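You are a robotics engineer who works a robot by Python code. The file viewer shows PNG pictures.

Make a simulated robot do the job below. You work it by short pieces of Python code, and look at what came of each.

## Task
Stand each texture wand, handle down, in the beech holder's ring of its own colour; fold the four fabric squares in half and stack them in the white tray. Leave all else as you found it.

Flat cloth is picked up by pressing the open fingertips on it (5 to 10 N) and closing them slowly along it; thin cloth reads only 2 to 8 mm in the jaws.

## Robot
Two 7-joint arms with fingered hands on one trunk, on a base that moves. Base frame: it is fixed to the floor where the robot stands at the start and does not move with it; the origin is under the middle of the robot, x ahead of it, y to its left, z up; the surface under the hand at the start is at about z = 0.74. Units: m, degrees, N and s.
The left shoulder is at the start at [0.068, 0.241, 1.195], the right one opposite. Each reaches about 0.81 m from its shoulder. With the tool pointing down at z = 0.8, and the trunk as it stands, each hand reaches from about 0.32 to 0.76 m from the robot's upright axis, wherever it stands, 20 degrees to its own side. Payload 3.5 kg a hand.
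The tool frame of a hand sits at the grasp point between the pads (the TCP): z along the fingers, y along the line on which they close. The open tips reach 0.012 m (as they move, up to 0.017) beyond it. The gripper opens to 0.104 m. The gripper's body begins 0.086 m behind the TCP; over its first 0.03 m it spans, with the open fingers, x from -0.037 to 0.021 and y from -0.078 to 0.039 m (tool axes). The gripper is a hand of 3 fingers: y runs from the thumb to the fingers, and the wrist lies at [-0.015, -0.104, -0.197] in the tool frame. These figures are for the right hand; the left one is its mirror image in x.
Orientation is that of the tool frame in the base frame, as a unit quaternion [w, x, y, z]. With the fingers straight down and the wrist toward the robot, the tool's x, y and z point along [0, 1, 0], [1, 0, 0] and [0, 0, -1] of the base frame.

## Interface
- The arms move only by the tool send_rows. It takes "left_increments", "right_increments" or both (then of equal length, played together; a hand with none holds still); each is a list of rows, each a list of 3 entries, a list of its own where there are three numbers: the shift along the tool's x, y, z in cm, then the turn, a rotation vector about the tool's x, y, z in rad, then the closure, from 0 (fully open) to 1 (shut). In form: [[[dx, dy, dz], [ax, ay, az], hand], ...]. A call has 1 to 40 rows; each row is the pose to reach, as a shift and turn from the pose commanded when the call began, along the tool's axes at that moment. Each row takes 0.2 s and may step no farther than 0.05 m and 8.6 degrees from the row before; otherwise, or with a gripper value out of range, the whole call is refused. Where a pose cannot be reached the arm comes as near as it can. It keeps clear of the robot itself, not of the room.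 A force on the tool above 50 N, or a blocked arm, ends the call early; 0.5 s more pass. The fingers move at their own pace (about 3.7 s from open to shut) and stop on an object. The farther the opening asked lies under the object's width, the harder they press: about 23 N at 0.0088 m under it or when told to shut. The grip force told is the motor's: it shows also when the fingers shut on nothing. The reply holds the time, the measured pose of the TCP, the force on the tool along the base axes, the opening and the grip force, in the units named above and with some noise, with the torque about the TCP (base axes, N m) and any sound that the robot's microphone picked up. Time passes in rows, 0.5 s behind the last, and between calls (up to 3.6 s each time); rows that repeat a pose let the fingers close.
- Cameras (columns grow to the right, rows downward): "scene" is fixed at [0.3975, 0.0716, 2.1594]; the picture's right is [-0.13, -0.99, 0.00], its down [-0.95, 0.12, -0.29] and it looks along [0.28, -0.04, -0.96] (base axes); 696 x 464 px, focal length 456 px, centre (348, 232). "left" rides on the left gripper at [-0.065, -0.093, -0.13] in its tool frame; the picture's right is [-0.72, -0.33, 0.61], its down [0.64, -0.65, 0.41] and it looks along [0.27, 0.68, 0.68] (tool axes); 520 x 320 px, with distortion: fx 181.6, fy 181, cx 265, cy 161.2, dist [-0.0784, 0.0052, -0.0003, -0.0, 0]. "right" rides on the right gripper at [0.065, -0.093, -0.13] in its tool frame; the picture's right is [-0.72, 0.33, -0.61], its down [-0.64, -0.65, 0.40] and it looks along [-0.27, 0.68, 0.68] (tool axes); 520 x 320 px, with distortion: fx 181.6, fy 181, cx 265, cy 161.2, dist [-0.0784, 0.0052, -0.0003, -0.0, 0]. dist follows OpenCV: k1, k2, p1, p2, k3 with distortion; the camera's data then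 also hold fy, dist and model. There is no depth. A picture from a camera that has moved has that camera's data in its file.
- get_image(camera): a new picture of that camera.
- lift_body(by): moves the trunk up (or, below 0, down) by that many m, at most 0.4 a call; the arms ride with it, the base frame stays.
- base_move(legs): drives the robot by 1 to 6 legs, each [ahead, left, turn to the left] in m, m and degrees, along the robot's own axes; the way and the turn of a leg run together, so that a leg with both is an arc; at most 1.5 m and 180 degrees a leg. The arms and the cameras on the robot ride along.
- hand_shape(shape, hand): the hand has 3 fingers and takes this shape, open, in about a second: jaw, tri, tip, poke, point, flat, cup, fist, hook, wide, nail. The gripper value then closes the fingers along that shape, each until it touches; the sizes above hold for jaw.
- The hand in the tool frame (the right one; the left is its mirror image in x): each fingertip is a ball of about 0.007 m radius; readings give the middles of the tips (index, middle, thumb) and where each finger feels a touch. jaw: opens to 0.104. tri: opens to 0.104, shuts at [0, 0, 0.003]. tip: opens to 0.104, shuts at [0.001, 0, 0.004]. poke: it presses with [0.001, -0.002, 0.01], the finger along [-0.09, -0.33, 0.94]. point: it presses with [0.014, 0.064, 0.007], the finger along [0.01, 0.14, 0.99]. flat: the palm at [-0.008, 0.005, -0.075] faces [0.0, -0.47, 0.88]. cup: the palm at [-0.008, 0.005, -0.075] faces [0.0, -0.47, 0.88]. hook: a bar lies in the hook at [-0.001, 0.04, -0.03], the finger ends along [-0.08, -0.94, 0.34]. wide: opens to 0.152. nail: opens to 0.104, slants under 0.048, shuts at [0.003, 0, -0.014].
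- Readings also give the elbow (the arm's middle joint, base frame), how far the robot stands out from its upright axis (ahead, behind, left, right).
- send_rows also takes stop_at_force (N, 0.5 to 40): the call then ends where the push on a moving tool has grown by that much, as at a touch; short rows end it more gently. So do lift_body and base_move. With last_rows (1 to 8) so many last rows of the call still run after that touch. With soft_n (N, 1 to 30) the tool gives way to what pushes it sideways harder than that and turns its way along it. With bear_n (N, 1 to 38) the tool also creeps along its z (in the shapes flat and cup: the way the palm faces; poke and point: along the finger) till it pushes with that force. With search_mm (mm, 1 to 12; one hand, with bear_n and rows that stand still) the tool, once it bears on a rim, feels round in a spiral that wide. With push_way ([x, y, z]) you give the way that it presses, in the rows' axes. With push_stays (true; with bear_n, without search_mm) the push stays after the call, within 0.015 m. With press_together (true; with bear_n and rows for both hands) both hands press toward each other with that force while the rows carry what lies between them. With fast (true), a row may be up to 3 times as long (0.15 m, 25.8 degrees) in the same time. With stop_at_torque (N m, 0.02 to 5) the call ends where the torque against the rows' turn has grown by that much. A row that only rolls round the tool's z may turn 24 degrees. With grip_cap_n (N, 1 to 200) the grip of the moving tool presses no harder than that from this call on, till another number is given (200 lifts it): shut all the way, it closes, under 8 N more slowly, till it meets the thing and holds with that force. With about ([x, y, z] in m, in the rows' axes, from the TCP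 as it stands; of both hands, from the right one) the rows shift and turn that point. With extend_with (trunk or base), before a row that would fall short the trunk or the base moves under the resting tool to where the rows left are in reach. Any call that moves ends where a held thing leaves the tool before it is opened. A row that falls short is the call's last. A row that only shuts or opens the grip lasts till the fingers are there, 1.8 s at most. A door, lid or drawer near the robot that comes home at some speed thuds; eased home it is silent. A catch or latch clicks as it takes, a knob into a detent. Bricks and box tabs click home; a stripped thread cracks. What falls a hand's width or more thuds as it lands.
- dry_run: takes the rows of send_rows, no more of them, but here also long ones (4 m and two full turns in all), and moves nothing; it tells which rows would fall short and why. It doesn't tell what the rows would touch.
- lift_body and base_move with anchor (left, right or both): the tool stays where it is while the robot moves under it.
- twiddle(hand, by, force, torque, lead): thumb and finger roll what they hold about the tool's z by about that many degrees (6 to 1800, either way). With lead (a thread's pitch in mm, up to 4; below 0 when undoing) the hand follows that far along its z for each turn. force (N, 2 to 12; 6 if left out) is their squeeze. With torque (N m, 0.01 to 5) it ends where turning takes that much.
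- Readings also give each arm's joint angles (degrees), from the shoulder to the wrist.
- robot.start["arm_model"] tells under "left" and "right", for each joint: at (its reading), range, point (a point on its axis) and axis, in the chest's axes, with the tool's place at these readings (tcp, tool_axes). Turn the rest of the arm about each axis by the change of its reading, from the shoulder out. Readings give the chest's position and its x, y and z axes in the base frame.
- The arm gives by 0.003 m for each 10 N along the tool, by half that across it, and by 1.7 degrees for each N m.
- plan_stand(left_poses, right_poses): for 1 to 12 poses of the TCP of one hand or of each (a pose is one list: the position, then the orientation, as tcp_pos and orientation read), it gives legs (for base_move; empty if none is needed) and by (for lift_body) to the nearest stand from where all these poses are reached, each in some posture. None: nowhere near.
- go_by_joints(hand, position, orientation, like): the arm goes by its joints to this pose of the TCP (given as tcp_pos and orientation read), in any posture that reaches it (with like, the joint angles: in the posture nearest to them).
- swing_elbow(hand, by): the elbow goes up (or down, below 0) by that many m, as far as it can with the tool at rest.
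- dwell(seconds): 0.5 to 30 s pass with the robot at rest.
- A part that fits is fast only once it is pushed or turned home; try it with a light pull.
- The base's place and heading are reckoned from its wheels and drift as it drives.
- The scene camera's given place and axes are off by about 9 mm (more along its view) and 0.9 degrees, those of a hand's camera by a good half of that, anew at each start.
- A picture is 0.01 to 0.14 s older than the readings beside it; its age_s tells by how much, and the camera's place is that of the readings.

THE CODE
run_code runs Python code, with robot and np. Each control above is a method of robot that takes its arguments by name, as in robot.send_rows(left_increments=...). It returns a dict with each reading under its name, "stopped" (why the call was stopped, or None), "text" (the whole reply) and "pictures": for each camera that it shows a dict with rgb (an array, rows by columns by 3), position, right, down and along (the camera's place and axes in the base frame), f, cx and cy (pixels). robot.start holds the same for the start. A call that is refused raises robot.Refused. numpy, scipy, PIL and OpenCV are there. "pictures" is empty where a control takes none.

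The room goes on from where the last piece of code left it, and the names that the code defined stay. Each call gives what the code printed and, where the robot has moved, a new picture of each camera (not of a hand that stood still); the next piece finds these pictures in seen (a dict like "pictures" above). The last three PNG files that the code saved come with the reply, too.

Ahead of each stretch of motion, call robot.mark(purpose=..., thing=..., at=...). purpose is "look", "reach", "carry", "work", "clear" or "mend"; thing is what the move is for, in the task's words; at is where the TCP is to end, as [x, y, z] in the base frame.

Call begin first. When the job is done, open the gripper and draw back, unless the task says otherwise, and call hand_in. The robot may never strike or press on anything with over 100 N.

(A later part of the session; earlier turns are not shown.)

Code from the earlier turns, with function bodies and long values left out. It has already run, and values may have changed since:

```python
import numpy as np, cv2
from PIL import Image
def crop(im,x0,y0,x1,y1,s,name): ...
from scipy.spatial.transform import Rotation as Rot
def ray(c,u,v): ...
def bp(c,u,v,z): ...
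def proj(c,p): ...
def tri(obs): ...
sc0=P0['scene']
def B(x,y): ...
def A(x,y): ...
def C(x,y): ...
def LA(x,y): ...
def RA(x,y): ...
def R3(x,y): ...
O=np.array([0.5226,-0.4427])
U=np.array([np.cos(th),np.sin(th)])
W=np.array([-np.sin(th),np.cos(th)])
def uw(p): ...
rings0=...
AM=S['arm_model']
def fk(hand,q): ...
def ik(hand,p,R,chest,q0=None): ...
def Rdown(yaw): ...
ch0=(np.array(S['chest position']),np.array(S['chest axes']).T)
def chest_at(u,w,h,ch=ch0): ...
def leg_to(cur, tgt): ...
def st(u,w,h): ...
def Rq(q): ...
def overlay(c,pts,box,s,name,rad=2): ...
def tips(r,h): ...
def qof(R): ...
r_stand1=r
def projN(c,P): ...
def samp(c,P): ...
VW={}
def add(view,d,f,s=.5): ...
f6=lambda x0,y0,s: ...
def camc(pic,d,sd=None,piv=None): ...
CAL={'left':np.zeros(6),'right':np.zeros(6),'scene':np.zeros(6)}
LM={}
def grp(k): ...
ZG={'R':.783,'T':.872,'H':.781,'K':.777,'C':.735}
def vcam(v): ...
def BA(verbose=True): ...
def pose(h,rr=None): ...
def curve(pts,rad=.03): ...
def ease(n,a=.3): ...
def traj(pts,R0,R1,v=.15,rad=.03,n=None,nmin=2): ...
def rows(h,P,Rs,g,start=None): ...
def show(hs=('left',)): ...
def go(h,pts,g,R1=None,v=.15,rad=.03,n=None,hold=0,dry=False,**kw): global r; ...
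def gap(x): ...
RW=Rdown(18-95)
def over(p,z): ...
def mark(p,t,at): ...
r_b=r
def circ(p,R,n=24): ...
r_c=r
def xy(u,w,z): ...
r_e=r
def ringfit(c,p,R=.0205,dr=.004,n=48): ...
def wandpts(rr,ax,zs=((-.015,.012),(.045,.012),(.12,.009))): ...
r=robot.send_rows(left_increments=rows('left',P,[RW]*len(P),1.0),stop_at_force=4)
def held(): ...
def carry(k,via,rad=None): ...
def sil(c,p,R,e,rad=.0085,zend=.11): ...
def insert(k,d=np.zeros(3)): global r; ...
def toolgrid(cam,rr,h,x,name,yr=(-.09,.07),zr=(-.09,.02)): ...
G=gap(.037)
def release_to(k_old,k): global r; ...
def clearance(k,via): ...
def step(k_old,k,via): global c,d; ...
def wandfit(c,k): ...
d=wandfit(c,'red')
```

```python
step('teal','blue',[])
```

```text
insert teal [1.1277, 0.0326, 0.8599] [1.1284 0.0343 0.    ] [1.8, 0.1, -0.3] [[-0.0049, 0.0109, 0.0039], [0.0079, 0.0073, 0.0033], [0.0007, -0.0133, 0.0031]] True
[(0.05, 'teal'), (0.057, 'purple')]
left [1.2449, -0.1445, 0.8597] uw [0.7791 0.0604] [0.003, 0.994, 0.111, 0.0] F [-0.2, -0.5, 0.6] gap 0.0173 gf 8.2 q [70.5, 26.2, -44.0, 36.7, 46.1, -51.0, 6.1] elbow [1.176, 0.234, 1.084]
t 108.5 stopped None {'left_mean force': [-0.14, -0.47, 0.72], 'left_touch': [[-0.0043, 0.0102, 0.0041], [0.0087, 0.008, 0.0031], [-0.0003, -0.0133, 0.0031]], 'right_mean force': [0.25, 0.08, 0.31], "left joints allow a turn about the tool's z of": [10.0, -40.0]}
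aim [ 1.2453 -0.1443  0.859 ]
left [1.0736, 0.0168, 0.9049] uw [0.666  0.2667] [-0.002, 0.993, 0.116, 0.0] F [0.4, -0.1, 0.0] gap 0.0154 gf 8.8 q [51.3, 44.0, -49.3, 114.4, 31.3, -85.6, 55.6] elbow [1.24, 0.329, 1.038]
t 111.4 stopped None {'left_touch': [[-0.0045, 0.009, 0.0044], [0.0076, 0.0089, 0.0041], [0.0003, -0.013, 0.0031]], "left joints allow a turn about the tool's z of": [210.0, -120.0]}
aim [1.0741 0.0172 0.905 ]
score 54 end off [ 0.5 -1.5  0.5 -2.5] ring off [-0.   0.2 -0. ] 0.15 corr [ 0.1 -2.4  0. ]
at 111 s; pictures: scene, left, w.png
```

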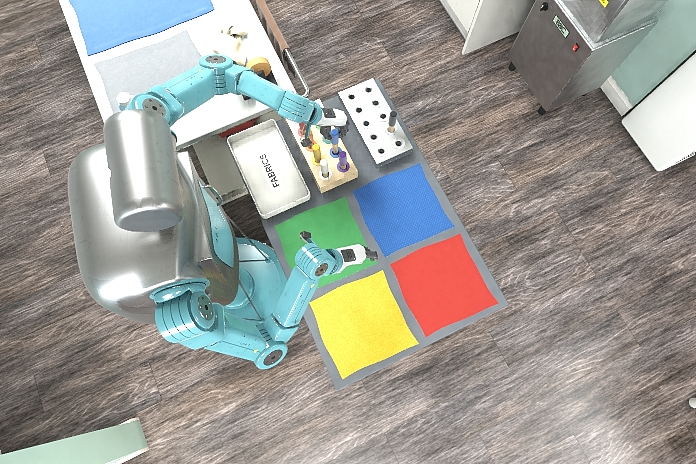

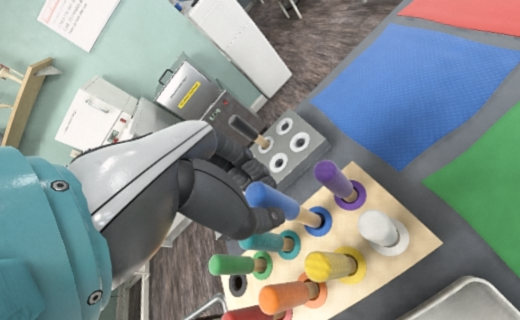

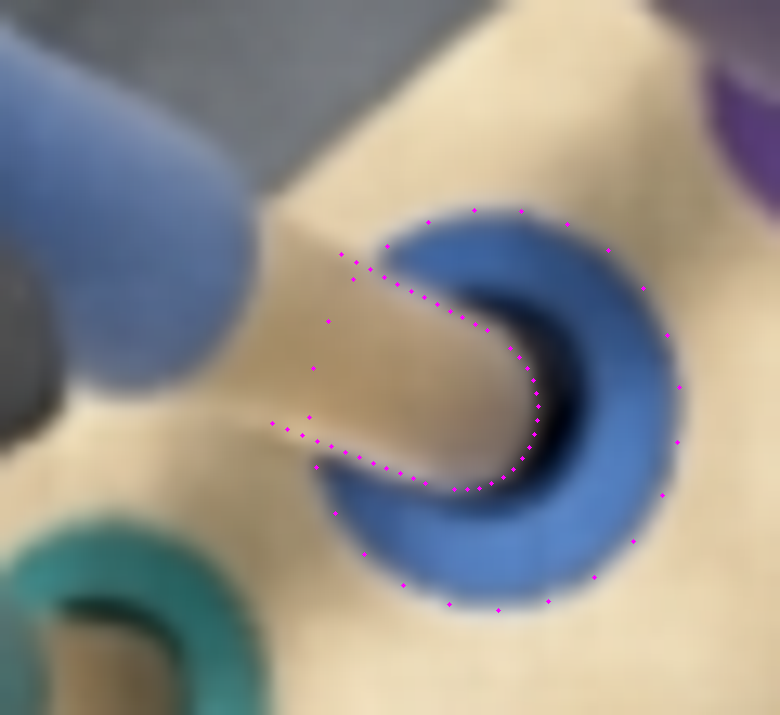

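```python
d=d*.7
step('blue','black',[])
```

```text
insert blue [1.0743, 0.0158, 0.8583] [1.0741 0.0172 0.    ] [0.3, -0.2, 0.6] [[-0.0044, 0.0105, 0.0042], [0.0075, 0.0079, 0.0042], [-0.0003, -0.013, 0.003]] True
[(0.044, 'green'), (0.064, 'pink')]
left [1.1355, -0.1767, 0.8599] uw [0.6651 0.0636] [0.002, 0.994, 0.113, 0.001] F [0.4, -0.1, 0.6] gap 0.0192 gf 9.2 q [71.8, 15.4, -47.8, 37.5, 35.3, -53.6, 21.2] elbow [1.124, 0.208, 1.081]
t 120.1 stopped None {'left_mean force': [0.45, -0.07, 0.89], 'left_touch': [[-0.0042, 0.0128, 0.0043], [0.0076, 0.011, 0.0041], [-0.0004, -0.0107, 0.0029]], 'right_mean force': [0.52, -0.06, 0.12], "left joints allow a turn about the tool's z of": [20.0, -30.0]}
aim [ 1.1349 -0.1771  0.859 ]
left [1.2371, 0.0687, 0.9042] uw [0.8376 0.2656] [0.0, 0.994, 0.113, -0.001] F [0.6, -1.5, 0.8] gap 0.0181 gf 12.0 q [37.8, 72.1, -37.6, 111.9, 49.5, -60.8, 42.3] elbow [1.312, 0.441, 1.11]
t 123.3 stopped None {'left_touch': [[-0.004, 0.0115, 0.0041], [0.0076, 0.0104, 0.0026], [0.0004, -0.011, 0.0026]], "left joints allow a turn about the tool's z of": [180.0, -140.0]}
aim [1.2374 0.0687 0.905 ]
score 62 end off [1.5 2.5 2.  0. ] ring off [-0.1 -0.2 -0. ] 0.16 corr [-2.  -0.7  0. ]
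at 123 s; pictures: scene, left, w.png
```

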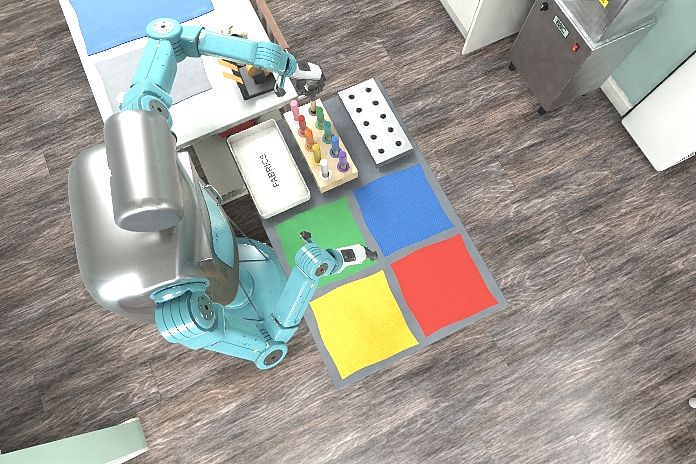

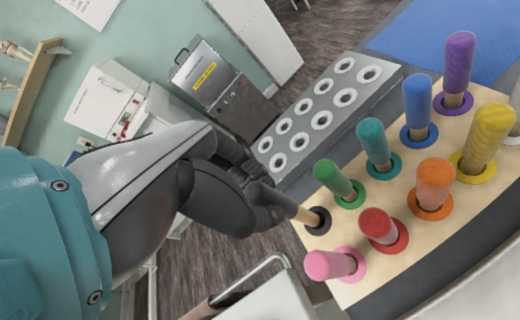

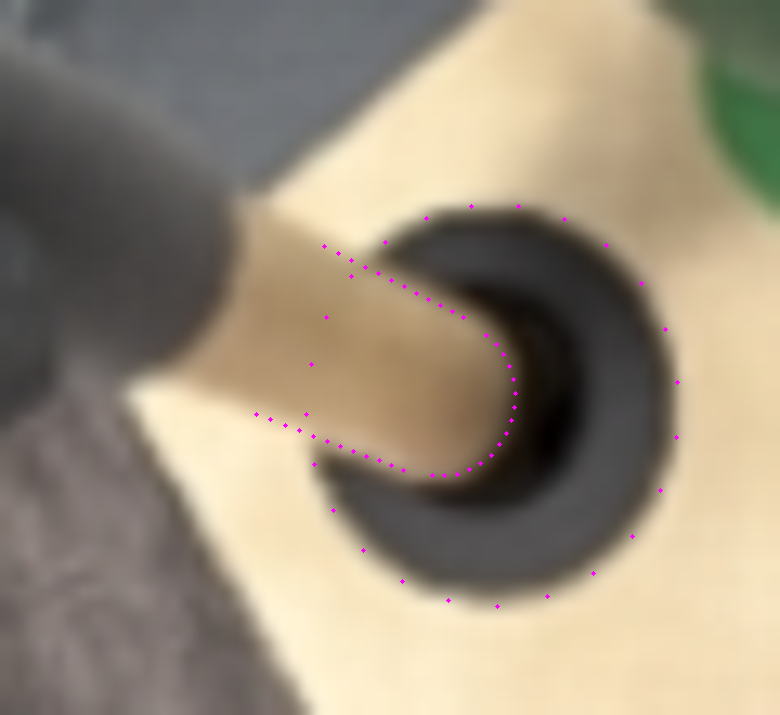

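```python
ok=insert('black',d*.8);print(ok)
def rect(c,z,ur,wr,res=.001,name=None,grid=.05,gam=1):
    us=np.arange(*ur,res);ws=np.arange(*wr,res)
    # picture: columns = -u (robot's right), rows = +w (toward the robot)
    Uu,Ww=np.meshgrid(us[::-1],ws);P=np.c_[O+Uu.reshape(-1,1)*U+Ww.reshape(-1,1)*W,np.full(Uu.size,z)]
    im=samp(c,P);uv=projN(c,P);H_,W_=c['rgb'].shape[:2]
    q=P-c['position'];bad=(uv[:,0]<0)|(uv[:,0]>W_-1)|(uv[:,1]<0)|(uv[:,1]>H_-1)|((q@c['along'])<.33*np.linalg.norm(q,axis=1))
    im[bad]=0
    im=(255*(im.reshape(*Uu.shape,3)/255)**gam).astype(np.uint8).copy()
    if grid:
        for u in np.arange(-1,2,grid):
            j=int(round((us[-1]-u)/res))
            if 0<=j<im.shape[1]: im[::4,j]=(255,0,255);cv2.putText(im,'%.2f'%u,(j+2,12),0,.4,(255,0,255),1)
        for w in np.arange(-1,2,grid):
            j=int(round((w-ws[0])/res))
            if 0<=j<im.shape[0]: im[j,::4]=(255,0,255);cv2.putText(im,'%.2f'%w,(2,j-2),0,.4,(255,0,255),1)
    if name: Image.fromarray(im).save(name)
    return im
for k in ['green','blue','yellow','red']: print(k,[np.round(uw(LM[k+str(i)]),4).tolist() for i in range(4)])
rect(vcam('sc'),ZG['C'],(-.05,.95),(-.03,.62),.0008,'a.png');
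crop(VW['dl']['pic']['rgb'],135,225,255,320,8,'b.png')
crop(sc0['rgb'],220,110,320,225,9,'c.png')
```

```text
insert black [1.2367, 0.0681, 0.8596] [1.2374 0.0687 0.    ] [0.1, -0.6, 1.9] [[-0.0044, 0.0111, 0.0045], [0.0078, 0.0102, 0.0038], [0.0005, -0.0112, 0.0034]] True
True
green [[0.5389, 0.5529], [0.5294, 0.3005], [0.2804, 0.3069], [0.2902, 0.5592]]
blue [[0.5358, 0.2723], [0.5276, 0.0204], [0.2792, 0.0268], [0.2873, 0.2773]]
yellow [[0.2635, 0.5556], [0.2542, 0.3022], [0.004, 0.3087], [0.0126, 0.5624]]
red [[0.2602, 0.2745], [0.2518, 0.0213], [0.0017, 0.0292], [0.0111, 0.2808]]
at 126 s; pictures: scene, left, a.png, b.png, c.png
```

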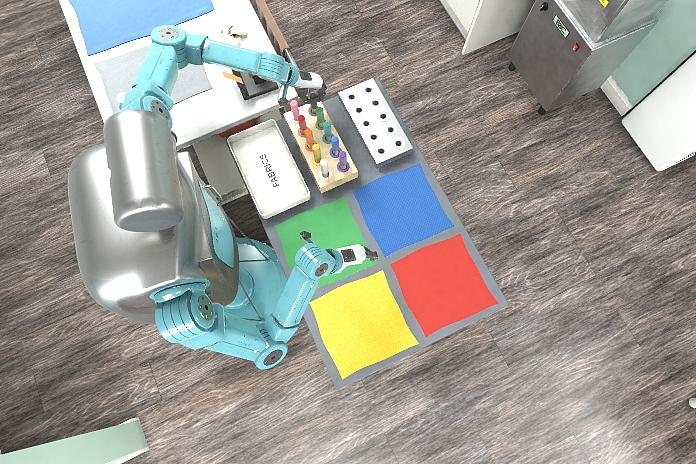

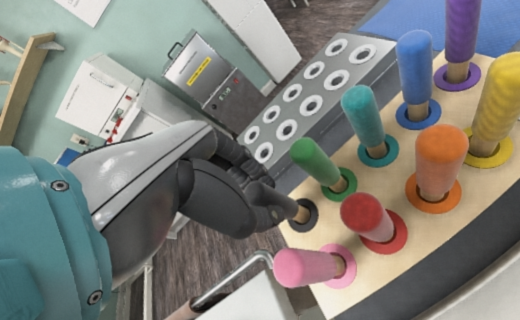

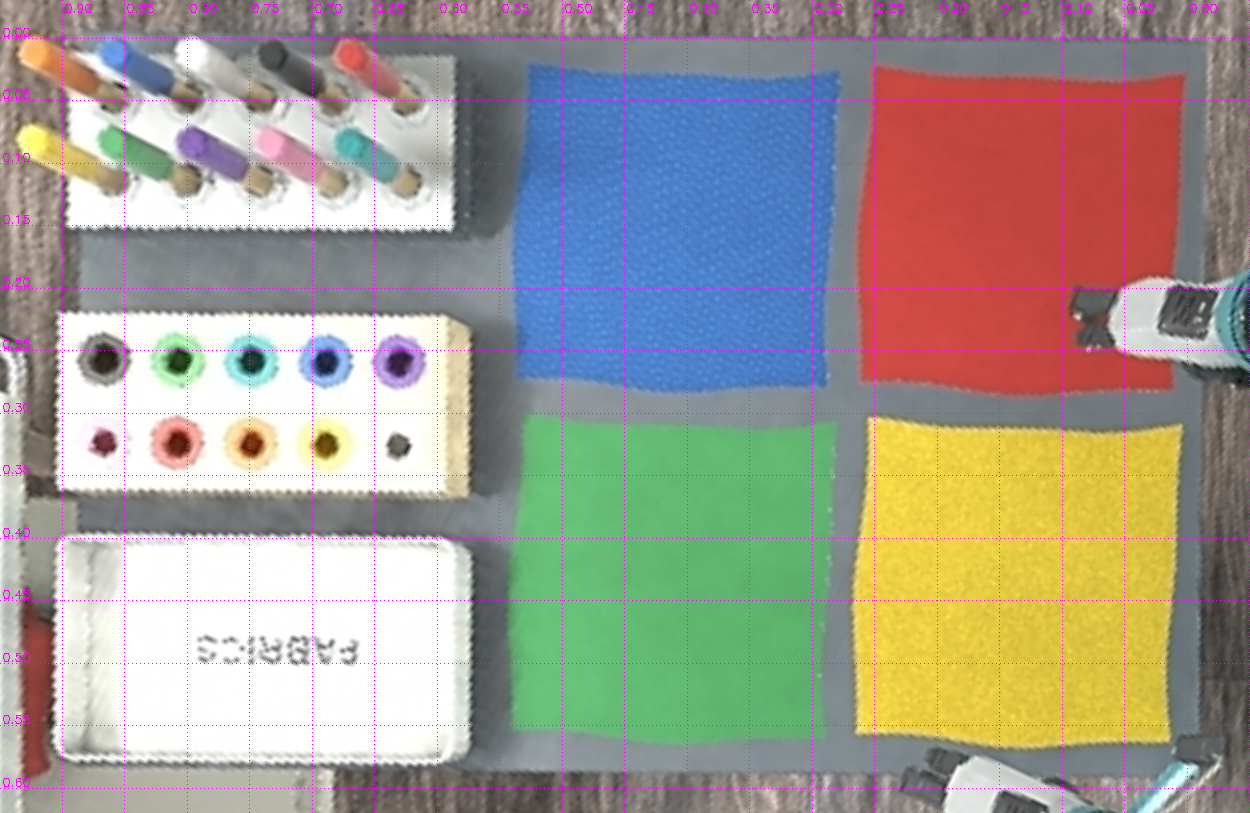

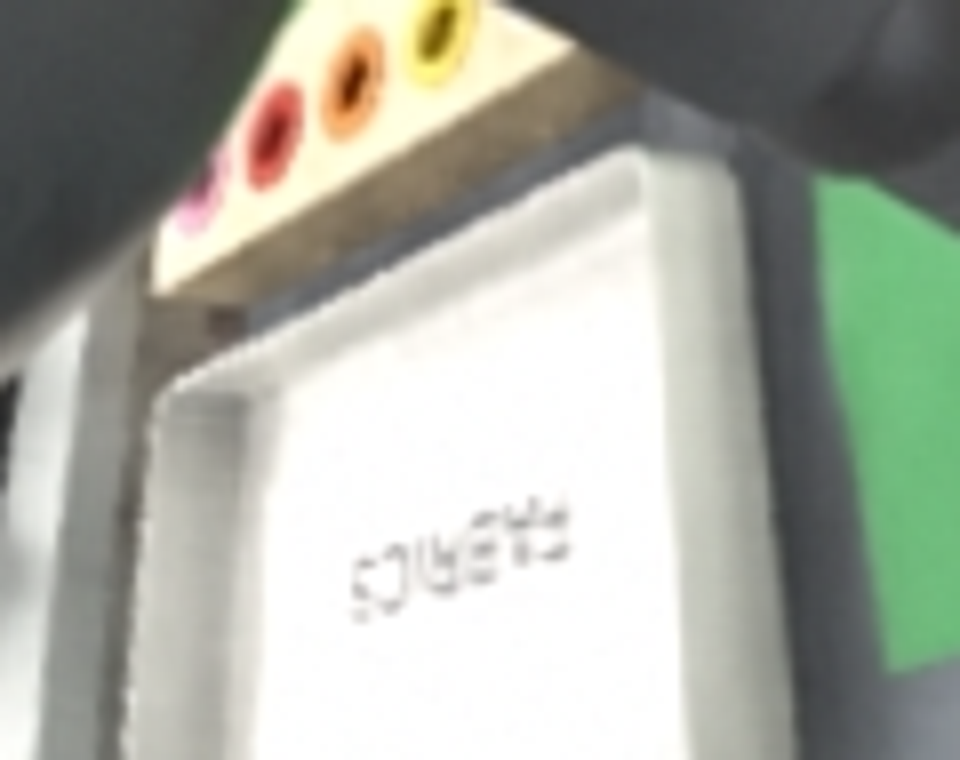

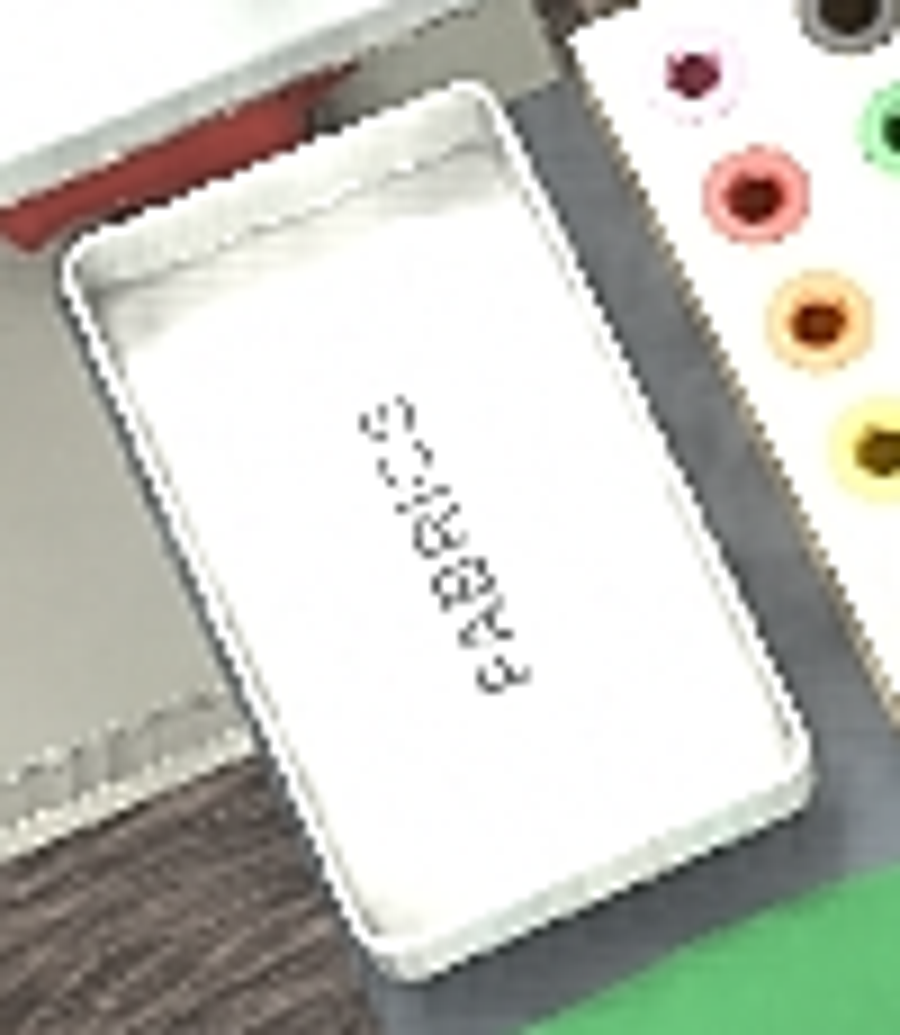

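```python
p,e=tri([(vcam('al'),*f6(300,0,3)(263,732)),(vcam('sc'),*f6(220,110,9)(798,752)),(vcam('dl'),*f6(135,225,8)(637,153))]);print(p,uw(p),e)
p,e=tri([(vcam('sc'),*f6(220,110,9)(472,88)),(vcam('dl'),*f6(135,225,8)(165,395))]);print(p,uw(p),e)
z=.778
a=rect(vcam('sc'),z,(.53,.93),(.36,.62),.0006,grid=.02);b=rect(vcam('al'),z,(.53,.93),(.36,.62),.0006,grid=.02);c_=rect(vcam('e'),z,(.53,.93),(.36,.62),.0006,grid=.02);d_=rect(vcam('dl'),z,(.53,.93),(.36,.62),.0006,grid=.02)
Image.fromarray(np.vstack([np.hstack([a,b]),np.hstack([c_,d_])])).save('a.png')
cc=camc(seen['left'],CAL['left'])
pts=[]
for k in rings0: pts+=circ(np.r_[LM['R'+k][:2],.874],.011)
overlay(cc,pts,(240,0,520,320),4,'b.png',1)
```

```text
[0.9461 0.1239 0.7758] [0.5779 0.408 ] [array([-0.3, -0.2]), array([0.3, 0.1]), array([-0.2,  0.6])]
[1.2306 0.2131 0.7757] [0.876  0.4049] [array([ 0.6, -0.1]), array([-0.2,  0.7])]
at 126 s; pictures: a.png, b.png
```

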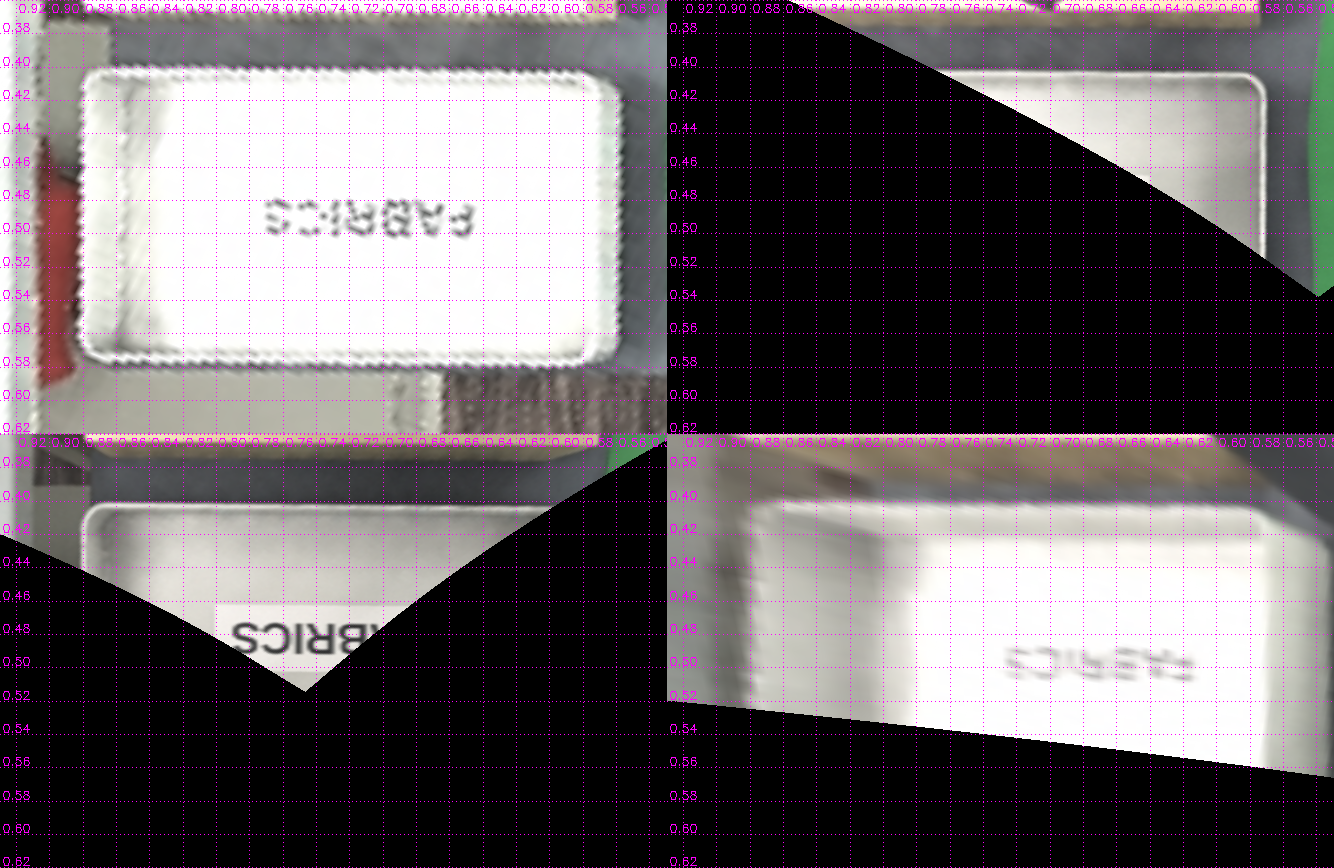

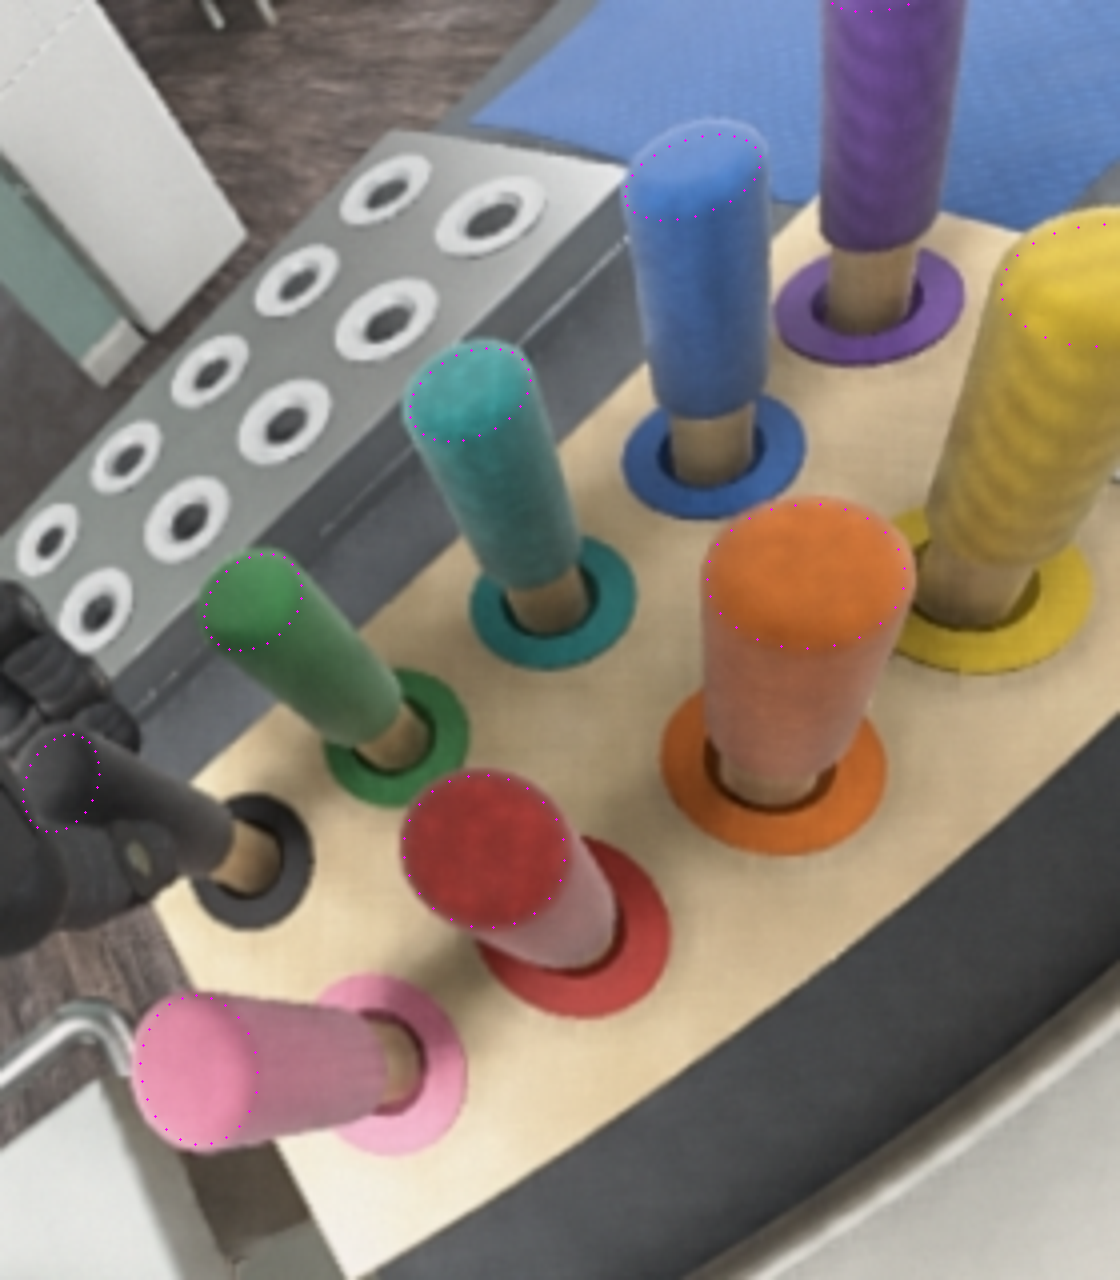

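```python
def chest(rr=None):
    rr=rr or r
    return np.array(rr['chest position']),np.array(rr['chest axes']).T
def jac(h,q):
    m=AM[h];R=np.eye(3);t=np.zeros(3);ps=[];ax=[]
    for i in range(7):
        a=np.array(m['axis'][i]);a=a/np.linalg.norm(a);p=np.array(m['point'][i])
        ps.append(R@p+t);ax.append(R@a)
        Ri=Rot.from_rotvec(a*np.radians(q[i]-m['at'][i])).as_matrix();t=t+R@(p-Ri@p);R=R@Ri
    tp=R@np.array(m['tcp'])+t
    return tp,R@np.array(m['tool_axes']).T,np.array([np.r_[np.cross(a,tp-p),a] for a,p in zip(ax,ps)]).T,ps
def track(h,q,ch,P,Rs):
    q=np.array(q,float);out=[];rg=np.array(AM[h]['range'])
    for p,R in zip(P,Rs):
        pc=ch[1].T@(p-ch[0]);Rc=ch[1].T@R
        for it in range(25):
            a,b,J,ps=jac(h,q);e=np.r_[pc-a,Rot.from_matrix(Rc@b.T).as_rotvec()]
            if np.linalg.norm(e)<2e-4: break
            w_=np.ones(7)
            for _ in range(2):
                dq=np.degrees(w_*((J*w_).T@np.linalg.solve((J*w_)@(J*w_).T+1e-5*np.eye(6),e)))
                w_[((q+dq>rg[:,1]-3)&(dq>0))|((q+dq<rg[:,0]+3)&(dq<0))]=1e-3
            q+=dq/max(1,abs(dq).max()/4)
        out.append((q.copy(),ch[0]+ch[1]@ps[3],np.linalg.norm(e)))
    return out
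P,Rs=traj([pose('left',r_stand1)[0],pose('left',r_b)[0],pose('left',r_c)[0],pose('left',r_c)[0]+[0,0,.07],pose('left',r_e)[0]],pose('left',r_stand1)[1],RW,n=40)
o=track('left',r_stand1['left_joint angles'],chest(r_b),P,Rs);print(o[-1],r_e['left_joint angles'],r_e['left_elbow'])
print(r['left_joint angles'],r['left_elbow'])
Rc=Rdown(18-90)
def sim(stand,q0,pts):
    ch=chest_at(*stand);res={}
    for h,sg in (('left',1),('right',-1)):
        a,b,_,_=jac(h,q0[h]);p=ch[0]+ch[1]@a;R=ch[1]@b;q=q0[h]
        for u,w,z in pts:
            t=xy(u+sg*.1,w,z);P,Rs=traj([p,t],R,Rc,n=12);o=track(h,q,ch,P,Rs);q=o[-1][0];p,R=t,Rc
            print('  ',h,(u,w,z),np.round(q),'elbow',np.round(uw(o[-1][1]),3),round(o[-1][1][2],3),'err',round(o[-1][2],4))
        res[h]=q
    return res
q0={h:r[h+'_joint angles'] for h in ('left','right')}
for stand in [(.55,.93,-90),(.5,.95,-80),(.6,.96,-90)]:
    print(stand);sim(stand,q0,[(.411,.432,.747),(.411,.432,.91),(.726,.44,.91),(.726,.54,.78),(.726,.56,.86)])
p,e=tri([(vcam('sc'),*C(250,197)),(vcam('sl'),*R3(398,352))]);print('bottle',uw(p),p[2],e,uw(bp(vcam('sc'),*C(303,262),.79)))
print('dispenser',uw(bp(vcam('sc'),*C(517,128),.89)),uw(bp(vcam('sc'),*C(492,197),.79)),uw(bp(vcam('sc'),*C(556,176),.79)),'wt corner',uw(bp(vcam('sc'),*C(243,338),.79)))
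```

```text
(array([ 38.6711,  87.4036, -46.471 , 127.0929,  48.0469, -54.6985,  56.3665]), array([1.3238, 0.4834, 1.1753]), np.float64(7.755017130215503e-05)) [36.1, 87.4, -43.7, 127.1, 48.2, -54.8, 56.2] [1.324, 0.484, 1.174]
[33.8, 69.2, -39.5, 108.4, 44.1, -55.9, 43.3] [1.305, 0.44, 1.091]
(0.55, 0.93, -90)
   left (0.411, 0.432, 0.747) [ 43.   0. -65.  78.  -2. -76.  66.] elbow [0.767 0.679] 0.954 err 0.0
   left (0.411, 0.432, 0.91) [  53.   -1.  -58.   97.    7. -102.   59.] elbow [0.762 0.636] 0.995 err 0.0001
   left (0.726, 0.44, 0.91) [ 34.  50. -28. 122.  35. -84.  42.] elbow [1.012 0.749] 1.021 err 0.0
   left (0.726, 0.54, 0.78) [  4.  55. -30. 127.  13. -64.  54.] elbow [1.029 0.85 ] 1.008 err 0.0001
   left (0.726, 0.56, 0.86) [ 14.  70. -36. 141.  22. -71.  65.] elbow [1.068 0.825] 1.078 err 0.004
   right (0.411, 0.432, 0.747) [ 16.  25. -21. 102.  11. -66.  27.] elbow [0.192 0.796] 0.923 err 0.0001
   right (0.411, 0.432, 0.91) [ 29.  28. -17. 121.  21. -96.  27.] elbow [0.177 0.737] 0.952 err 0.0001
   right (0.726, 0.44, 0.91) [  45.  -13.  -50.   91.   -8. -102.   49.] elbow [0.399 0.672] 0.976 err 0.0
   right (0.726, 0.54, 0.78) [ 26.  -5. -63.  96. -19. -92.  61.] elbow [0.362 0.756] 0.916 err 0.0001
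   right (0.726, 0.56, 0.86) [  28.   -8.  -63.  109.  -19. -107.   56.] elbow [0.379 0.746] 0.923 err 0.0
(0.5, 0.95, -80)
   left (0.411, 0.432, 0.747) [ 47.  -5. -66.  68.   3. -68.  57.] elbow [0.733 0.723] 0.969 err 0.0
   left (0.411, 0.432, 0.91) [ 57.  -4. -59.  89.  12. -93.  52.] elbow [0.743 0.684] 1.01 err 0.0001
   left (0.726, 0.44, 0.91) [ 47.  40. -36. 105.  38. -79.  29.] elbow [0.955 0.785] 1.021 err 0.0
   left (0.726, 0.54, 0.78) [ 21.  48. -37. 114.  24. -60.  37.] elbow [0.971 0.892] 0.991 err 0.0001
   left (0.726, 0.56, 0.86) [ 23.  55. -32. 128.  32. -72.  41.] elbow [0.997 0.895] 1.023 err 0.0
   right (0.411, 0.432, 0.747) [ 10.  26. -17. 106.   6. -69.  34.] elbow [0.159 0.779] 0.922 err 0.0
   right (0.411, 0.432, 0.91) [  24.   29.  -12.  125.   17. -100.   33.] elbow [0.152 0.716] 0.948 err 0.0001
   right (0.726, 0.44, 0.91) [  47.  -11.  -45.   88.  -10. -102.   52.] elbow [0.388 0.657] 0.982 err 0.0
   right (0.726, 0.54, 0.78) [ 28.  -6. -58.  92. -20. -93.  65.] elbow [0.353 0.736] 0.921 err 0.0001
   right (0.726, 0.56, 0.86) [  30.  -10.  -58.  104.  -21. -109.   60.] elbow [0.37  0.728] 0.93 err 0.0
(0.6, 0.96, -90)
   left (0.411, 0.432, 0.747) [ 49. -11. -66.  57.  -1. -69.  66.] elbow [0.756 0.691] 0.984 err 0.0
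   left (0.411, 0.432, 0.91) [ 59. -10. -58.  80.   7. -95.  59.] elbow [0.765 0.655] 1.021 err 0.0
   left (0.726, 0.44, 0.91) [ 42.  39. -35. 116.  29. -88.  43.] elbow [1.019 0.735] 1.006 err 0.0
   left (0.726, 0.54, 0.78) [ 16.  46. -40. 123.  10. -71.  54.] elbow [1.043 0.838] 0.976 err 0.0001
   left (0.726, 0.56, 0.86) [ 19.  50. -35. 137.  19. -85.  55.] elbow [1.061 0.827] 0.997 err 0.0
   right (0.411, 0.432, 0.747) [ 20.  28. -17.  94.  18. -62.  19.] elbow [0.227 0.808] 0.935 err 0.0001
   right (0.411, 0.432, 0.91) [ 32.  33. -13. 112.  27. -90.  22.] elbow [0.202 0.762] 0.97 err 0.0001
   right (0.726, 0.44, 0.91) [  47.   -6.  -46.   94.   -3. -100.   45.] elbow [0.411 0.69 ] 0.975 err 0.0
   right (0.726, 0.54, 0.78) [ 26.   2. -58. 101. -14. -89.  57.] elbow [0.375 0.78 ] 0.913 err 0.0001
   right (0.726, 0.56, 0.86) [  29.   -1.  -57.  114.  -14. -106.   52.] elbow [0.389 0.766] 0.92 err 0.0
bottle [0.9979 0.7865] 0.9957823000824243 [array([-1.3,  0.8]), array([ 0.5, -0.8])] [1.0092 0.7881]
dispenser [1.0143 0.3758] [0.983  0.4566] [0.972  0.3418] wt corner [0.9217 0.9222]
at 126 s; pictures: none, as the robot has not moved
```

```python
def swing(h,q,ch,by):
    q=np.array(q,float);a0,b0,J,ps=jac(h,q);z0=(ch[1]@ps[3])[2];p=ch[0]+ch[1]@a0;R=ch[1]@b0
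    for it in range(200):
        a,b,J,ps=jac(h,q);z=(ch[1]@ps[3])[2]
        if abs(z-z0-by)<.003: break
        n=np.linalg.svd(J)[2][-1];z2=(ch[1]@jac(h,q+n*.5)[3][3])[2]
        q=q+n*np.sign((z2-z)*(z0+by-z))*.7;q=track(h,q,ch,[p],[R])[0][0]
    return q
BOT=np.array([xy(1.003,.787,z) for z in np.linspace(.8,.985,8)])
def armclear(h,q,ch):
    ps=[ch[0]+ch[1]@x for x in jac(h,q)[3]];seg=np.r_[np.linspace(ps[1],ps[3],8),np.linspace(ps[3],ps[5],8)]
    return np.linalg.norm(seg[:,None]-BOT[None],axis=2).min()-.095
def evalp(h,stand,q,pts,n=5):
    sg=1 if h=='left' else -1;ch=chest_at(*stand);rg=np.array(AM[h]['range'])
    a,b,_,_=jac(h,q);p=ch[0]+ch[1]@a;R=ch[1]@b;cl_=1;jm=99;er=0
    for u,w,z in pts:
        t=xy(u+sg*.1,w,z);P,Rs=traj([p,t],R,Rc,n=n);o=track(h,q,ch,P,Rs);q=o[-1][0];p,R=t,Rc
        cl_=min(cl_,armclear(h,q,ch));m=np.minimum(q-rg[:,0],rg[:,1]-q)
        if m.min()<jm: jm=m.min();ji=m.argmin()+1
        er=max(er,o[-1][2])
    return round(cl_,3),round(jm),int(ji),round(er,4)
pts=[(.411,.432,.747),(.411,.432,.905),(.726,.43,.905),(.726,.54,.775),(.726,.56,.84)]
qg=track('left',r['left_joint angles'],chest(),*traj([pose('left')[0],pose('left')[0]+[0,0,.07],xy(.511,.432,.92),xy(.511,.432,.8)],RW,Rc,n=25))[-1][0]
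print(qg,chest()[0]+chest()[1]@jac('left',qg)[3][3])
QS={by:swing('left',qg,chest(),by) for by in (0,-.03,-.05,.1,.15)}
for by,q in QS.items(): print(by,np.round(q))
for stand in [(.42,.93,-80),(.42,.92,-70),(.46,.93,-80),(.46,.96,-80),(.46,.93,-90),(.5,.95,-90),(.5,.95,-80),(.55,.95,-90)]:
    print(stand,'R',evalp('right',stand,q0['right'],pts),'L',{by:evalp('left',stand,q,pts) for by,q in QS.items()})
```

```text
[  65.6343   19.7748 -100.6309  117.4499   18.426   -99.2949  109.047 ] [1.1348 0.2396 1.0325]
0 [  66.   20. -101.  117.   18.  -99.  109.]
-0.03 [  58.   21.  -93.  117.   13. -101.  101.]
-0.05 [  52.   21.  -87.  117.    8. -103.   95.]
0.1 [  89.   11. -124.  117.   34.  -88.  132.]
0.15 [  99.    2. -134.  117.   40.  -79.  144.]
(0.42, 0.93, -80) R (np.float64(0.319), 4, 2, np.float64(0.0001)) L {0: (np.float64(0.029), 23, 4, np.float64(0.0001)), -0.03: (np.float64(0.024), 23, 4, np.float64(0.0001)), -0.05: (np.float64(0.02), 23, 4, np.float64(0.0001)), 0.1: (np.float64(0.049), 6, 3, np.float64(0.0002)), 0.15: (np.float64(0.05), 3, 3, np.float64(0.0001))}
(0.42, 0.92, -70) R (np.float64(0.319), 3, 6, np.float64(0.0001)) L {0: (np.float64(0.023), 25, 2, np.float64(0.0)), -0.03: (np.float64(0.018), 25, 2, np.float64(0.0)), -0.05: (np.float64(0.017), 26, 2, np.float64(0.0)), 0.1: (np.float64(0.044), 14, 3, np.float64(0.0)), 0.15: (np.float64(0.049), 3, 3, np.float64(0.0))}
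(0.46, 0.93, -80) R (np.float64(0.319), 5, 2, np.float64(0.0002)) L {0: (np.float64(0.009), 18, 4, np.float64(0.0002)), -0.03: (np.float64(0.001), 18, 4, np.float64(0.0002)), -0.05: (np.float64(-0.005), 18, 4, np.float64(0.0002)), 0.1: (np.float64(0.039), 13, 3, np.float64(0.0)), 0.15: (np.float64(0.045), 4, 3, np.float64(0.0))}
(0.46, 0.96, -80) R (np.float64(0.319), 5, 2, np.float64(0.0002)) L {0: (np.float64(0.008), 24, 4, np.float64(0.0)), -0.03: (np.float64(-0.0), 24, 4, np.float64(0.0)), -0.05: (np.float64(-0.005), 24, 4, np.float64(0.0)), 0.1: (np.float64(0.038), 15, 3, np.float64(0.0)), 0.15: (np.float64(0.046), 4, 3, np.float64(0.0))}
(0.46, 0.93, -90) R (np.float64(0.319), 3, 2, np.float64(0.0001)) L {0: (np.float64(0.031), 12, 4, np.float64(0.0)), -0.03: (np.float64(0.027), 12, 4, np.float64(0.0)), -0.05: (np.float64(0.023), 12, 4, np.float64(0.0)), 0.1: (np.float64(0.05), 5, 3, np.float64(0.0001)), 0.15: (np.float64(0.05), 4, 3, np.float64(0.0))}
(0.5, 0.95, -90) R (np.float64(0.319), 4, 2, np.float64(0.0001)) L {0: (np.float64(0.013), 11, 4, np.float64(0.0001)), -0.03: (np.float64(0.004), 11, 4, np.float64(0.0001)), -0.05: (np.float64(-0.004), 11, 4, np.float64(0.0001)), 0.1: (np.float64(0.044), 11, 3, np.float64(0.0001)), 0.15: (np.float64(0.051), 3, 3, np.float64(0.0001))}
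(0.5, 0.95, -80) R (np.float64(0.319), 10, 6, np.float64(0.0002)) L {0: (np.float64(-0.01), 19, 4, np.float64(0.0)), -0.03: (np.float64(-0.021), 19, 4, np.float64(0.0)), -0.05: (np.float64(-0.029), 19, 4, np.float64(0.0002)), 0.1: (np.float64(0.031), 15, 2, np.float64(0.0)), 0.15: (np.float64(0.047), 4, 3, np.float64(0.0))}
(0.55, 0.95, -90) R (np.float64(0.319), 9, 2, np.float64(0.0002)) L {0: (np.float64(0.003), 8, 4, np.float64(0.0)), -0.03: (np.float64(-0.012), 8, 4, np.float64(0.0)), -0.05: (np.float64(-0.024), 8, 4, np.float64(0.0)), 0.1: (np.float64(0.046), 8, 4, np.float64(0.0)), 0.15: (np.float64(0.062), 3, 3, np.float64(0.0))}
at 126 s; pictures: none, as the robot has not moved
```

```python
BR=np.array([.032]*6+[.025,.02])
def armclear(h,q,ch):
    ps=[ch[0]+ch[1]@x for x in jac(h,q)[3]];seg=np.r_[np.linspace(ps[1],ps[3],8),np.linspace(ps[3],ps[5],8)]
    rad=np.array([.06,.05,.05,.05,.05,.05,.06,.07,.07,.06,.045,.045,.045,.045,.05,.055])
    return (np.linalg.norm(seg[:,None]-BOT[None],axis=2)-rad[:,None]-BR[None]).min()
def evalp(h,stand,q,pts,dz=0,n=4):
    sg=1 if h=='left' else -1;ch=chest_at(*stand,ch=(ch0[0]+[-.15*dz,0,dz],ch0[1]));rg=np.array(AM[h]['range'])
    a,b,_,_=jac(h,q);p=ch[0]+ch[1]@a;R=ch[1]@b;cl_=1;jm=99;er=0
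    for u,w,z in pts:
        t=xy(u+sg*.1,w,z);P,Rs=traj([p,t],R,Rc,n=n);o=track(h,q,ch,P,Rs);q=o[-1][0];p,R=t,Rc
        cl_=min(cl_,armclear(h,q,ch));m=np.minimum(q-rg[:,0],rg[:,1]-q)
        if m.min()<jm: jm=m.min();ji=m.argmin()+1
        er=max(er,o[-1][2])
    return '%.3f j%d:%d%s'%(cl_,ji,jm,' ERR' if er>.001 else '')
pts=[(.726,.43,.905),(.726,.54,.775),(.726,.56,.84)]
for dz in (0,.1):
  for stand in [(.42,.93,-75),(.42,1.0,-70),(.46,1.0,-80),(.5,.97,-90),(.5,1.02,-90),(.55,.97,-90),(.55,1.03,-85),(.6,.97,-95)]:
    print(dz,stand,'R',evalp('right',stand,q0['right'],pts,dz),'L',{by:evalp('left',stand,QS[by],pts,dz) for by in (-.05,0,.1,.15)})
```

```text
0 (0.42, 0.93, -75) R 0.332 j2:4 L {-0.05: '0.044 j4:26', 0: '0.054 j4:26', 0.1: '0.079 j3:3', 0.15: '0.079 j3:3'}
0 (0.42, 1.0, -70) R 0.332 j2:8 L {-0.05: '0.060 j4:45', 0: '0.065 j4:45', 0.1: '0.088 j3:17', 0.15: '0.091 j3:14'}
0 (0.46, 1.0, -80) R 0.332 j2:3 L {-0.05: '0.026 j4:31', 0: '0.039 j4:31', 0.1: '0.076 j3:6', 0.15: '0.078 j3:3'}
0 (0.5, 0.97, -90) R 0.332 j2:4 L {-0.05: '0.020 j4:14', 0: '0.040 j4:14', 0.1: '0.080 j3:3', 0.15: '0.080 j3:3'}
0 (0.5, 1.02, -90) R 0.332 j2:3 L {-0.05: '0.013 j4:24', 0: '0.034 j4:24', 0.1: '0.077 j3:5', 0.15: '0.078 j3:3'}
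0 (0.55, 0.97, -90) R 0.332 j2:6 L {-0.05: '0.001 j4:12', 0: '0.030 j4:12', 0.1: '0.083 j3:8', 0.15: '0.090 j3:3'}
0 (0.55, 1.03, -85) R 0.332 j2:9 L {-0.05: '-0.017 j4:28', 0: '0.010 j4:28', 0.1: '0.069 j3:15', 0.15: '0.081 j3:3'}
0 (0.6, 0.97, -95) R 0.332 j2:8 L {-0.05: '0.015 j4:7', 0: '0.047 j4:7', 0.1: '0.099 j4:7', 0.15: '0.108 j3:3'}
0.1 (0.42, 0.93, -75) R 0.332 j2:3 L {-0.05: '0.083 j4:43', 0: '0.089 j3:38', 0.1: '0.102 j3:3', 0.15: '0.102 j3:3'}
0.1 (0.42, 1.0, -70) R 0.332 j2:4 L {-0.05: '0.102 j4:39', 0: '0.105 j4:39', 0.1: '0.113 j3:25', 0.15: '0.114 j3:24'}
0.1 (0.46, 1.0, -80) R 0.332 j2:3 L {-0.05: '0.073 j4:49', 0: '0.082 j3:43', 0.1: '0.097 j3:3', 0.15: '0.097 j3:3'}
0.1 (0.5, 0.97, -90) R 0.332 j2:3 L {-0.05: '0.061 j4:32', 0: '0.077 j4:32', 0.1: '0.106 j3:3', 0.15: '0.106 j3:3'}
0.1 (0.5, 1.02, -90) R 0.337 j2:5 ERR L {-0.05: '0.061 j4:41', 0: '0.075 j4:41', 0.1: '0.100 j3:3', 0.15: '0.100 j3:3'}
0.1 (0.55, 0.97, -90) R 0.332 j2:6 L {-0.05: '0.043 j4:29', 0: '0.068 j4:29', 0.1: '0.106 j3:7', 0.15: '0.110 j3:3'}
0.1 (0.55, 1.03, -85) R 0.332 j2:8 L {-0.05: '0.039 j4:45', 0: '0.058 j4:45', 0.1: '0.091 j3:8', 0.15: '0.096 j3:3'}
0.1 (0.6, 0.97, -95) R 0.332 j2:9 L {-0.05: '0.044 j4:25', 0: '0.073 j4:25', 0.1: '0.115 j3:8', 0.15: '0.121 j3:3'}
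at 126 s; pictures: none, as the robot has not moved
```

```python
GC=gap(.046)
def pinchpts(k,half=.1):
    q=[LM[k+str(i)][:2] for i in range(4)]
    a=(q[0]+q[1])/2;b=(q[2]+q[3])/2;m=(a+b)/2;e=(a-b)/np.linalg.norm(a-b)
    m=m+U*.003+W*.0012
    return m+e*half,m-e*half,np.degrees(np.arctan2(e[1],e[0]))-90
pl_,pr_,yaw=pinchpts('green');print(uw(pl_),uw(pr_),yaw-18)
RC=Rdown(yaw)
def both(PL,RL,PR,RR,gl,gr): return dict(left_increments=rows('left',PL,RL,gl),right_increments=rows('right',PR,RR,gr))
def plan_green():
    p0,R0=pose('left');p1,R1=pose('right')
    PL,RL=traj([p0,np.r_[p0[:2],.928],np.r_[pl_+U*.02-W*.01,.928],np.r_[pl_,.86],np.r_[pl_,.757]],R0,RC,v=.2,rad=[.025,.06,.03])
    n=len(PL);PR,RR=traj([p1,np.r_[pr_,.82],np.r_[pr_,.757]],R1,RC,n=n,rad=.04)
    return PL,RL,PR,RR
PL,RL,PR,RR=plan_green();print(len(PL))
print(robot.dry_run(**both(PL,RL,PR,RR,GC,GC))['text'])
for p in PL: print(np.round(uw(p),3),round(p[2],3),end='; ')
o=track('left',r['left_joint angles'],chest(),PL,RL);print(o[-1],min(armclear('left',x[0],chest()) for x in o))
PL2=[np.r_[pl_,z] for z in np.linspace(.76,.905,5)];PR2=[np.r_[pr_,z] for z in np.linspace(.76,.905,5)]
print(robot.dry_run(**both(PL+PL2,RL+[RC]*5,PR+PR2,RR+[RC]*5,GC,GC))['text'])
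```

```text
[0.5127 0.4285] [0.3128 0.4336] -91.45612126961893
19
every row is in reach
left fingertips at the last pose, as now bent (base frame): [[0.876, 0.106, 0.752], [0.892, 0.112, 0.753], [0.872, 0.139, 0.753]]
right fingertips at the last pose, as now bent (base frame): [[0.708, 0.012, 0.754], [0.692, 0.006, 0.753], [0.669, 0.123, 0.755]]
[0.837 0.265] 0.868; [0.837 0.265] 0.882; [0.837 0.265] 0.904; [0.825 0.271] 0.926; [0.793 0.287] 0.928; [0.759 0.304] 0.928; [0.725 0.322] 0.928; [0.69  0.339] 0.928; [0.656 0.357] 0.928; [0.621 0.374] 0.928; [0.587 0.391] 0.928; [0.553 0.408] 0.923; [0.526 0.422] 0.901; [0.516 0.427] 0.865; [0.513 0.429] 0.83; [0.513 0.429] 0.801; [0.513 0.429] 0.78; [0.513 0.429] 0.765; [0.513 0.429] 0.757; (array([ 54.5448,  21.1538, -95.1811, 111.1595,   8.4696, -93.7452, 100.8089]), array([1.1359, 0.2752, 0.9914]), np.float64(6.887886988986006e-08)) 0.12947293347290678
every row is in reach
left fingertips at the last pose, as now bent (base frame): [[0.876, 0.106, 0.9], [0.892, 0.112, 0.901], [0.872, 0.139, 0.901]]
right fingertips at the last pose, as now bent (base frame): [[0.708, 0.012, 0.902], [0.692, 0.007, 0.901], [0.669, 0.123, 0.903]]
at 126 s; pictures: scene
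```

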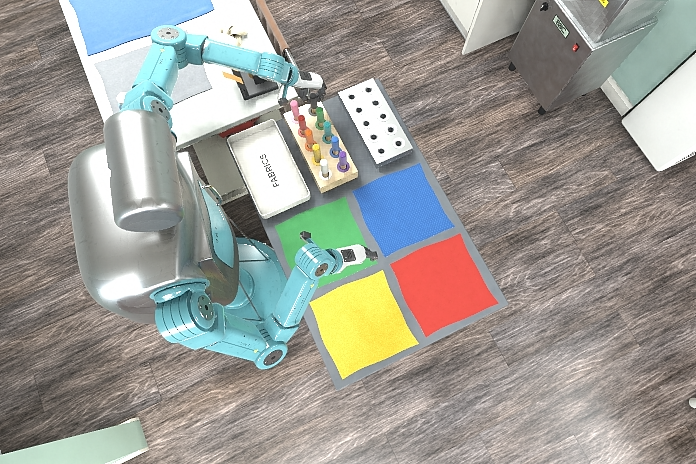

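```python
mark('clear','black texture wand',np.r_[pose('left')[0][:2],.928])
r=robot.send_rows(left_increments=[[[0,0,0],[0,0,0],G]])
assert r['left_finger_gap']>.031
PL,RL,PR,RR=plan_green()
mark('reach','green fabric square',np.r_[pl_,.749])
r=robot.send_rows(**both(PL,RL,PR,RR,[G]*3+[GC]*(len(PL)-3),GC),grip_cap_n=200)
show(('left','right'));print(r['left_fingertips'],r['right_fingertips'])
```

```text
left [0.8773, 0.1222, 0.7563] uw [0.5119 0.4276] [0.0, 0.99, 0.143, 0.003] F [0.7, -0.6, 0.4] gap 0.0445 gf 0.2 q [46.8, 20.9, -86.9, 110.6, 3.1, -94.5, 92.9] elbow [1.131, 0.3, 0.968]
right [0.6858, 0.0659, 0.7565] uw [0.3124 0.4333] [-0.002, 0.99, 0.144, -0.001] F [0.1, 0.0, 0.1] gap 0.0449 gf 0.0 q [7.5, 23.6, -30.9, 118.2, 1.7, -72.6, 31.5] elbow [0.445, 0.355, 0.911]
t 131.6 stopped None {"left joints allow a turn about the tool's z of": [90.0, -30.0], "right joints allow a turn about the tool's z of": [50.0, -230.0]}
[[-0.0071, 0.0298, 0.0042], [0.0106, 0.0306, 0.0043], [-0.0009, -0.0301, 0.0031]] [[0.0057, 0.0296, 0.0042], [-0.0113, 0.0308, 0.0037], [0.0, -0.0298, 0.0032]]
at 132 s; pictures: scene, right, left
```

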